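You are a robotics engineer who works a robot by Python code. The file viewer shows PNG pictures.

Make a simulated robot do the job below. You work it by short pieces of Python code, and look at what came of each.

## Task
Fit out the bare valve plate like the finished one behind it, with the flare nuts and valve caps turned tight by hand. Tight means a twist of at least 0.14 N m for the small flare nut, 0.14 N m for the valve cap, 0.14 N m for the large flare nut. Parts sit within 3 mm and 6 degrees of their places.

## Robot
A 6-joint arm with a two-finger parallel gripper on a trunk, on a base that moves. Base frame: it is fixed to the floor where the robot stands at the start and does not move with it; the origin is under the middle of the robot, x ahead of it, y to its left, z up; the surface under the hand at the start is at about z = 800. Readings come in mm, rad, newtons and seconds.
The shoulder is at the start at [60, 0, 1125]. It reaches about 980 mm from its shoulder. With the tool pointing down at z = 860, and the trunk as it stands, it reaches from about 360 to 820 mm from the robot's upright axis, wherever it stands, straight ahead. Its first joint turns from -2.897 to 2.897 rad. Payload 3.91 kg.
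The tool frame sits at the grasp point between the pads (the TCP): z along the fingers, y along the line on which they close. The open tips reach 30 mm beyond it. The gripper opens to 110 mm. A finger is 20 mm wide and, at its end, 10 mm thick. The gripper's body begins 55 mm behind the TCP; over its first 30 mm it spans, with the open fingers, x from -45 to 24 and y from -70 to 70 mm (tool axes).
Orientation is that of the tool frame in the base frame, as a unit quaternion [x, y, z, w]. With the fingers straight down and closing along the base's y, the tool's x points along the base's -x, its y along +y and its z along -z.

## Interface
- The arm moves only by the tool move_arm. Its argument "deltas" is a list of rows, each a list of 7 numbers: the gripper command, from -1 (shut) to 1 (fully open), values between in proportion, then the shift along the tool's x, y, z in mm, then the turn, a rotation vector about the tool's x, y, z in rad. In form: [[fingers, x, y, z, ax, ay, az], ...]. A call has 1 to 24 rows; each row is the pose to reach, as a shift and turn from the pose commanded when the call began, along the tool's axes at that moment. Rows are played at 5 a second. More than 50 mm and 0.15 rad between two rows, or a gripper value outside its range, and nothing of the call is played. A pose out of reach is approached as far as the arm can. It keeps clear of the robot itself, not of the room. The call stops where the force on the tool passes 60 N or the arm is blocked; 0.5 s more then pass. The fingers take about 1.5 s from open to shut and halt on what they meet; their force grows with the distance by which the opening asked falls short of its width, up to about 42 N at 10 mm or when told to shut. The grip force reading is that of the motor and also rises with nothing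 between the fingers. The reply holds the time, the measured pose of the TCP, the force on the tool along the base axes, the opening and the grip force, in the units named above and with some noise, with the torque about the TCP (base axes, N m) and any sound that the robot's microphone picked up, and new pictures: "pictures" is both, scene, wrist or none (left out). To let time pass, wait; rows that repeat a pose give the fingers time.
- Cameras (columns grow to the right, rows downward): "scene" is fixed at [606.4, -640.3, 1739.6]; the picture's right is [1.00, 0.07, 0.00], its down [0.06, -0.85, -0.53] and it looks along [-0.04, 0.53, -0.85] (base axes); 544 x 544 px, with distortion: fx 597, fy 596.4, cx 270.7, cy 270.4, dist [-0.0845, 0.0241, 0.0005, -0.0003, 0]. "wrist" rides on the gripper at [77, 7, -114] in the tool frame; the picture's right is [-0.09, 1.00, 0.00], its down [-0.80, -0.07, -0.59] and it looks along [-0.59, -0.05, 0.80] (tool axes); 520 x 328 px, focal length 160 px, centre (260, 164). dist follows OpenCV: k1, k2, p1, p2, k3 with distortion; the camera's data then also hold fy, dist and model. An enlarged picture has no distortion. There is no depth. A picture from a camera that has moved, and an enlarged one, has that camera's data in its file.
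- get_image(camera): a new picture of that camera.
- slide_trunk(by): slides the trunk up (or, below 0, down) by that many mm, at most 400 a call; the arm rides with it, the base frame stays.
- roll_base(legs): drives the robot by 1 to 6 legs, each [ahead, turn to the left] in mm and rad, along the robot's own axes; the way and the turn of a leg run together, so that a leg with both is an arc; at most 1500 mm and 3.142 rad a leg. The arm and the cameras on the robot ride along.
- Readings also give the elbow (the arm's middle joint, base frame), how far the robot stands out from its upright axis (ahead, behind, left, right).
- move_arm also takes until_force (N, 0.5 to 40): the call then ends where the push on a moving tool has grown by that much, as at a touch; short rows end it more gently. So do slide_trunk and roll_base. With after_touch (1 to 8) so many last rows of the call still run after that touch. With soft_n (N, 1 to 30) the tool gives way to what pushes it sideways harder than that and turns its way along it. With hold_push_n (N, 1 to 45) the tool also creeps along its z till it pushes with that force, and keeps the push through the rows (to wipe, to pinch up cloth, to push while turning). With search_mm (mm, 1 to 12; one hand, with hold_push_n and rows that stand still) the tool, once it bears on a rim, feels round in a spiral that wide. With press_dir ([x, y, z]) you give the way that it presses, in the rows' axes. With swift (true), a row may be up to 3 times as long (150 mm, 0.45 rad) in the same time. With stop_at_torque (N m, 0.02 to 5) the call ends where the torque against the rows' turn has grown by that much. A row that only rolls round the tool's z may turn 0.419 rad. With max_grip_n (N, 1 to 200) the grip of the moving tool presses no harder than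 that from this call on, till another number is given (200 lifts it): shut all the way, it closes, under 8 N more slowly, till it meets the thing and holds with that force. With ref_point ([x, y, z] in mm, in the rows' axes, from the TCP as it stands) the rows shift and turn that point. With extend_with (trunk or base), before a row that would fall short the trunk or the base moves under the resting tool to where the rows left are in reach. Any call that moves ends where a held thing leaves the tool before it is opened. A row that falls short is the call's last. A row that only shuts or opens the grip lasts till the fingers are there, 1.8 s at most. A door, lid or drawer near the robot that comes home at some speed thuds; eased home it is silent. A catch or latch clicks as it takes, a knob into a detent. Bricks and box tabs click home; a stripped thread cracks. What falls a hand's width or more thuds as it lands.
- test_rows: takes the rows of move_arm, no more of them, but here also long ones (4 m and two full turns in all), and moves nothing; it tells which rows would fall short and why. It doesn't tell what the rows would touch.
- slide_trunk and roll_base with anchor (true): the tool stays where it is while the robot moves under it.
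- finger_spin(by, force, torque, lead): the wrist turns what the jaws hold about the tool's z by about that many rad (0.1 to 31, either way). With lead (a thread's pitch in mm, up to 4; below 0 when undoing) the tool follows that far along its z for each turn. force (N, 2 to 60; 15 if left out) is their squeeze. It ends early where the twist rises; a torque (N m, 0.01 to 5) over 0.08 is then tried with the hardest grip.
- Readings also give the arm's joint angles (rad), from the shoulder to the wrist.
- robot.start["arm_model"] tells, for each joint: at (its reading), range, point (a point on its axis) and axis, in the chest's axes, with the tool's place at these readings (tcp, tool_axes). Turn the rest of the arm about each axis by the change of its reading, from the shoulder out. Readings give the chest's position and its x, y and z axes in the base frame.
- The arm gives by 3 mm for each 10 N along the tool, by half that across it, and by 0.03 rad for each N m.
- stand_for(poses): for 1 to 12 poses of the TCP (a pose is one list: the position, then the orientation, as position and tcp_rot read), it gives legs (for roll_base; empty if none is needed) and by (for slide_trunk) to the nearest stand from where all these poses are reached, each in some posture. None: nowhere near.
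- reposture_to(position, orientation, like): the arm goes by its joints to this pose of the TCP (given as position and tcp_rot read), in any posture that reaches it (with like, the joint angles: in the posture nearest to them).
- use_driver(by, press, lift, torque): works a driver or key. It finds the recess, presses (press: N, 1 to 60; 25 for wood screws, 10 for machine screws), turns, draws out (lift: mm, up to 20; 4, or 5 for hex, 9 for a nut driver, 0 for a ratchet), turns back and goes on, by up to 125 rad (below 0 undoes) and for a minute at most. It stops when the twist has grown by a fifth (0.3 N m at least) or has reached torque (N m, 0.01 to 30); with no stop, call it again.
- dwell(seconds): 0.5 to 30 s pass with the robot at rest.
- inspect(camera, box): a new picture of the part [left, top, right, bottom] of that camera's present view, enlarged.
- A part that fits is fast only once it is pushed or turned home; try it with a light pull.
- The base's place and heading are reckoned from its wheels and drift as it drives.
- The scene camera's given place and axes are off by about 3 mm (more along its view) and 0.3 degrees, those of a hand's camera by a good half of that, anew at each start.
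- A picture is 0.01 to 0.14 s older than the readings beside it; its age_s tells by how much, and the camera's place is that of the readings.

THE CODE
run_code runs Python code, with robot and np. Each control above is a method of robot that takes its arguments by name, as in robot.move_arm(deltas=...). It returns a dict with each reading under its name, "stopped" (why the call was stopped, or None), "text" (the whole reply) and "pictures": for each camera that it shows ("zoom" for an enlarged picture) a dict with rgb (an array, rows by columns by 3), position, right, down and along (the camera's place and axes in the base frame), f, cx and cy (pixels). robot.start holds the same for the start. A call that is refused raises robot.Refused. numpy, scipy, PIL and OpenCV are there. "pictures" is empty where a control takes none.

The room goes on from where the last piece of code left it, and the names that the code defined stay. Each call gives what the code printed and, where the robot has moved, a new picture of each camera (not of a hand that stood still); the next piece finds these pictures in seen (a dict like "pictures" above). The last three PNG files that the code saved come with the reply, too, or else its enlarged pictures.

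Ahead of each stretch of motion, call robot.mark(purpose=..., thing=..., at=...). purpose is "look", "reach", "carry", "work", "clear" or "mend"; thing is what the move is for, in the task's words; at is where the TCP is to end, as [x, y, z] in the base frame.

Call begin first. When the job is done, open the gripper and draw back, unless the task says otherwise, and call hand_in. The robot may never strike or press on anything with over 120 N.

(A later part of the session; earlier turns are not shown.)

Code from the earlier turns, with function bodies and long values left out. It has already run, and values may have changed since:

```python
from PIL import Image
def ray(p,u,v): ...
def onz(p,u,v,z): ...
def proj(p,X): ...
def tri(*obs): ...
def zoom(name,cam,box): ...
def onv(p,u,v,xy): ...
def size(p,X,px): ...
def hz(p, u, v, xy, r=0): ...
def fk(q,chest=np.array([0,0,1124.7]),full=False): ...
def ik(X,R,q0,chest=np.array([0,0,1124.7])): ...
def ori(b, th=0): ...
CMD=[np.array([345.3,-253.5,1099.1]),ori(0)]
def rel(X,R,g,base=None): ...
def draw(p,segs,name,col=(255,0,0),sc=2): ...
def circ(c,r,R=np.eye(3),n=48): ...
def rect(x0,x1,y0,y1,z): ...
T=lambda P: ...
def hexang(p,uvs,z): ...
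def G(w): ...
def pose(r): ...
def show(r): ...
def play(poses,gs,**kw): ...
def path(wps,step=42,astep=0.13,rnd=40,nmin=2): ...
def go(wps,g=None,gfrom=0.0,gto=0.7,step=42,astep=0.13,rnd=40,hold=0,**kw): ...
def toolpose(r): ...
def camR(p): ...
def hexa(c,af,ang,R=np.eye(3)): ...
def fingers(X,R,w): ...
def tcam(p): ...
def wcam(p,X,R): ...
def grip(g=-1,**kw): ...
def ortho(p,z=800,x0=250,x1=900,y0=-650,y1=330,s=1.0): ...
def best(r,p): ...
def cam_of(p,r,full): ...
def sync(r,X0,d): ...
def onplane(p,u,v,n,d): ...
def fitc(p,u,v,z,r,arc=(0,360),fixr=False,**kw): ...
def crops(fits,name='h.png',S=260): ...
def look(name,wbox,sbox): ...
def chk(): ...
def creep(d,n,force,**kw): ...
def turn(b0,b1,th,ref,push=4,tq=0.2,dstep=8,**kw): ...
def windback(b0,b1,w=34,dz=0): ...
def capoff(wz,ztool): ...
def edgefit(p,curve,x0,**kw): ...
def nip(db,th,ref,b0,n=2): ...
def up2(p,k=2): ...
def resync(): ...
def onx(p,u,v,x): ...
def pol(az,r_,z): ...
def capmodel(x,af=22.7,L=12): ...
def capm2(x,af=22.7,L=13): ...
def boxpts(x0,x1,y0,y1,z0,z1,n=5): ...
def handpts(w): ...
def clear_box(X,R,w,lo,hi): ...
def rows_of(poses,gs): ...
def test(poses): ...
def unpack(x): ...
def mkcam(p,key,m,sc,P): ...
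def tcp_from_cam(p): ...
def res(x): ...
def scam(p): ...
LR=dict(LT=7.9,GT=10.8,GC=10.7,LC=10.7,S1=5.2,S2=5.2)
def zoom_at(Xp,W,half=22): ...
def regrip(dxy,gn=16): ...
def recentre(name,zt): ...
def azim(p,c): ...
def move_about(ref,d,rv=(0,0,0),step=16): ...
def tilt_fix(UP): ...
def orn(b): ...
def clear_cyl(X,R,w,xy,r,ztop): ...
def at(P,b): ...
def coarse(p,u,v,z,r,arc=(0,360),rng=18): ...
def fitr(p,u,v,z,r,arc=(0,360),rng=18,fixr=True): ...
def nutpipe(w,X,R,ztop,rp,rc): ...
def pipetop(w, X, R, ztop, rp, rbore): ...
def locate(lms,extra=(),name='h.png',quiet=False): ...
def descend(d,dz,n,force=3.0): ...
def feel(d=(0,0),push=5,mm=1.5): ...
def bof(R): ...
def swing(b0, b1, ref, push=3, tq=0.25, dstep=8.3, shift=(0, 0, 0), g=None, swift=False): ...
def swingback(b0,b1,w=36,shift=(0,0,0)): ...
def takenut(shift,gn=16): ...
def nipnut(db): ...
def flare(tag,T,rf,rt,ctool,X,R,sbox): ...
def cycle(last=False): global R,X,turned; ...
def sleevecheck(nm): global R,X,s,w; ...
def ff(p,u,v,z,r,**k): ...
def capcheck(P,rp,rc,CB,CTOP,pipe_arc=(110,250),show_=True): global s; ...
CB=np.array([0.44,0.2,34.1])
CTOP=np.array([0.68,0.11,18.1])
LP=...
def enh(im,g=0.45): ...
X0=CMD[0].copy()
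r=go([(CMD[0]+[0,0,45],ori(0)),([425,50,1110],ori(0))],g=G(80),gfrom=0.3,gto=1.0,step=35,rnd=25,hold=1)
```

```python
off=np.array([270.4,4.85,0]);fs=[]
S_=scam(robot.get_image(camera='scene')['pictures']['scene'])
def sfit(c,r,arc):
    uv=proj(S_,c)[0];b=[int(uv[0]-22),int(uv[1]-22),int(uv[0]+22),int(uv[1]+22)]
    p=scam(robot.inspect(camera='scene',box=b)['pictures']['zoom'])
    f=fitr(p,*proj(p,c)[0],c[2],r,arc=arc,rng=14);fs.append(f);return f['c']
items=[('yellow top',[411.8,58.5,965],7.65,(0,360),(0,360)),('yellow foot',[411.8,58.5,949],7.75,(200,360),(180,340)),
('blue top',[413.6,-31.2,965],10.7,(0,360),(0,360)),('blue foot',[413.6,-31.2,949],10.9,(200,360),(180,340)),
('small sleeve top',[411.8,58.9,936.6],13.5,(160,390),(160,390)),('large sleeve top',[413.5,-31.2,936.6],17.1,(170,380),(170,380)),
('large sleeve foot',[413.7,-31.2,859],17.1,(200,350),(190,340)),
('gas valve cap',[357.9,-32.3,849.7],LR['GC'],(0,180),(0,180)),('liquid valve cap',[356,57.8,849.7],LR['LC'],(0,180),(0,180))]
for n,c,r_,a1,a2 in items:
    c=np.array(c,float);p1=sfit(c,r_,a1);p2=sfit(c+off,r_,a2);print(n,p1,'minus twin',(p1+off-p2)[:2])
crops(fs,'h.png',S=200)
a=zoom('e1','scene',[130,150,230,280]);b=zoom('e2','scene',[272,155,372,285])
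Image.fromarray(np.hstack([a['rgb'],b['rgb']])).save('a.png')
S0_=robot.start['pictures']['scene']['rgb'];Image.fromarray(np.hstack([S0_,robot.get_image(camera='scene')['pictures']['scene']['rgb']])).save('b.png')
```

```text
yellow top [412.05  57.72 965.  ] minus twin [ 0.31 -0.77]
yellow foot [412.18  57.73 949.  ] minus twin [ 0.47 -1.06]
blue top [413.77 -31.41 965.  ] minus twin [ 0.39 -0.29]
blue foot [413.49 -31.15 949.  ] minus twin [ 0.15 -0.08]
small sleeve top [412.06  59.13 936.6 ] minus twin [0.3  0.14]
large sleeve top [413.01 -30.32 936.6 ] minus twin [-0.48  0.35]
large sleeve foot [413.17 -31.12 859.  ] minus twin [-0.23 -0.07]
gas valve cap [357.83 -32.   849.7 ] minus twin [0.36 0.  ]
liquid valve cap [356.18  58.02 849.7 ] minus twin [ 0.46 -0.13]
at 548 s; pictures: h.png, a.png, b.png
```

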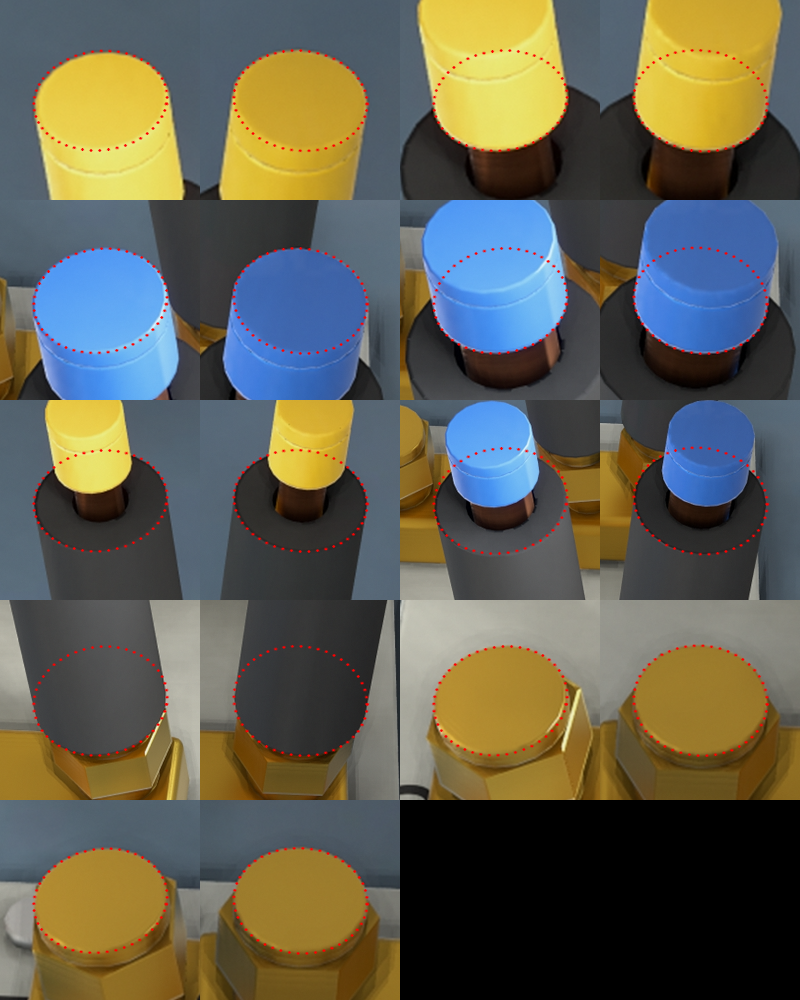

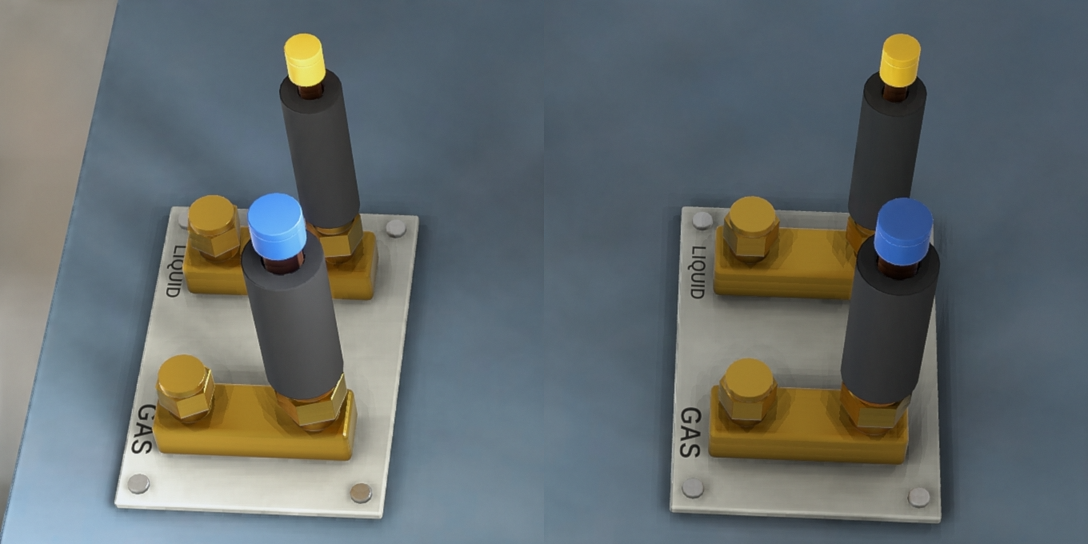

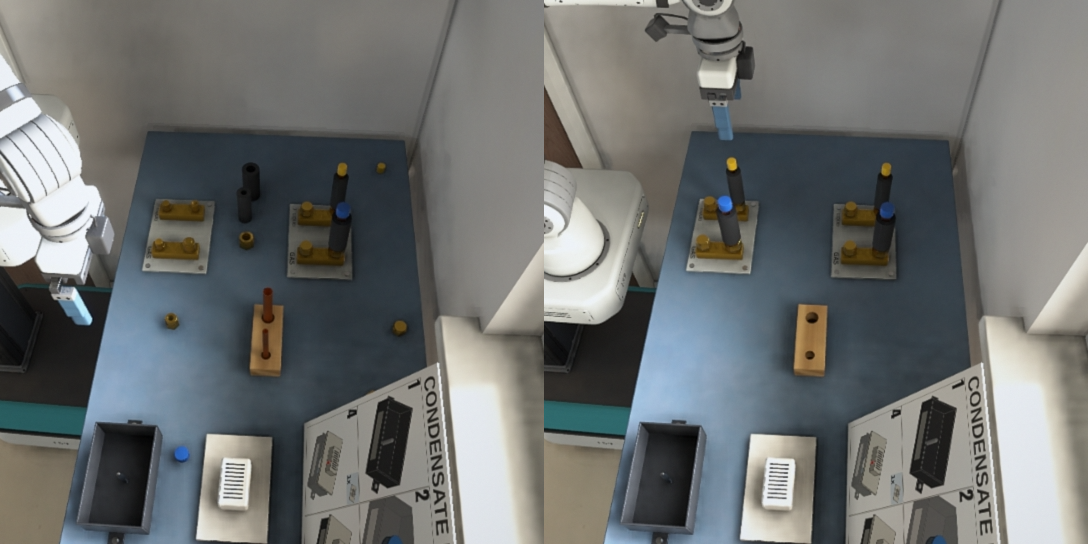

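Request:
hand_in()

```text
Handed in.
```

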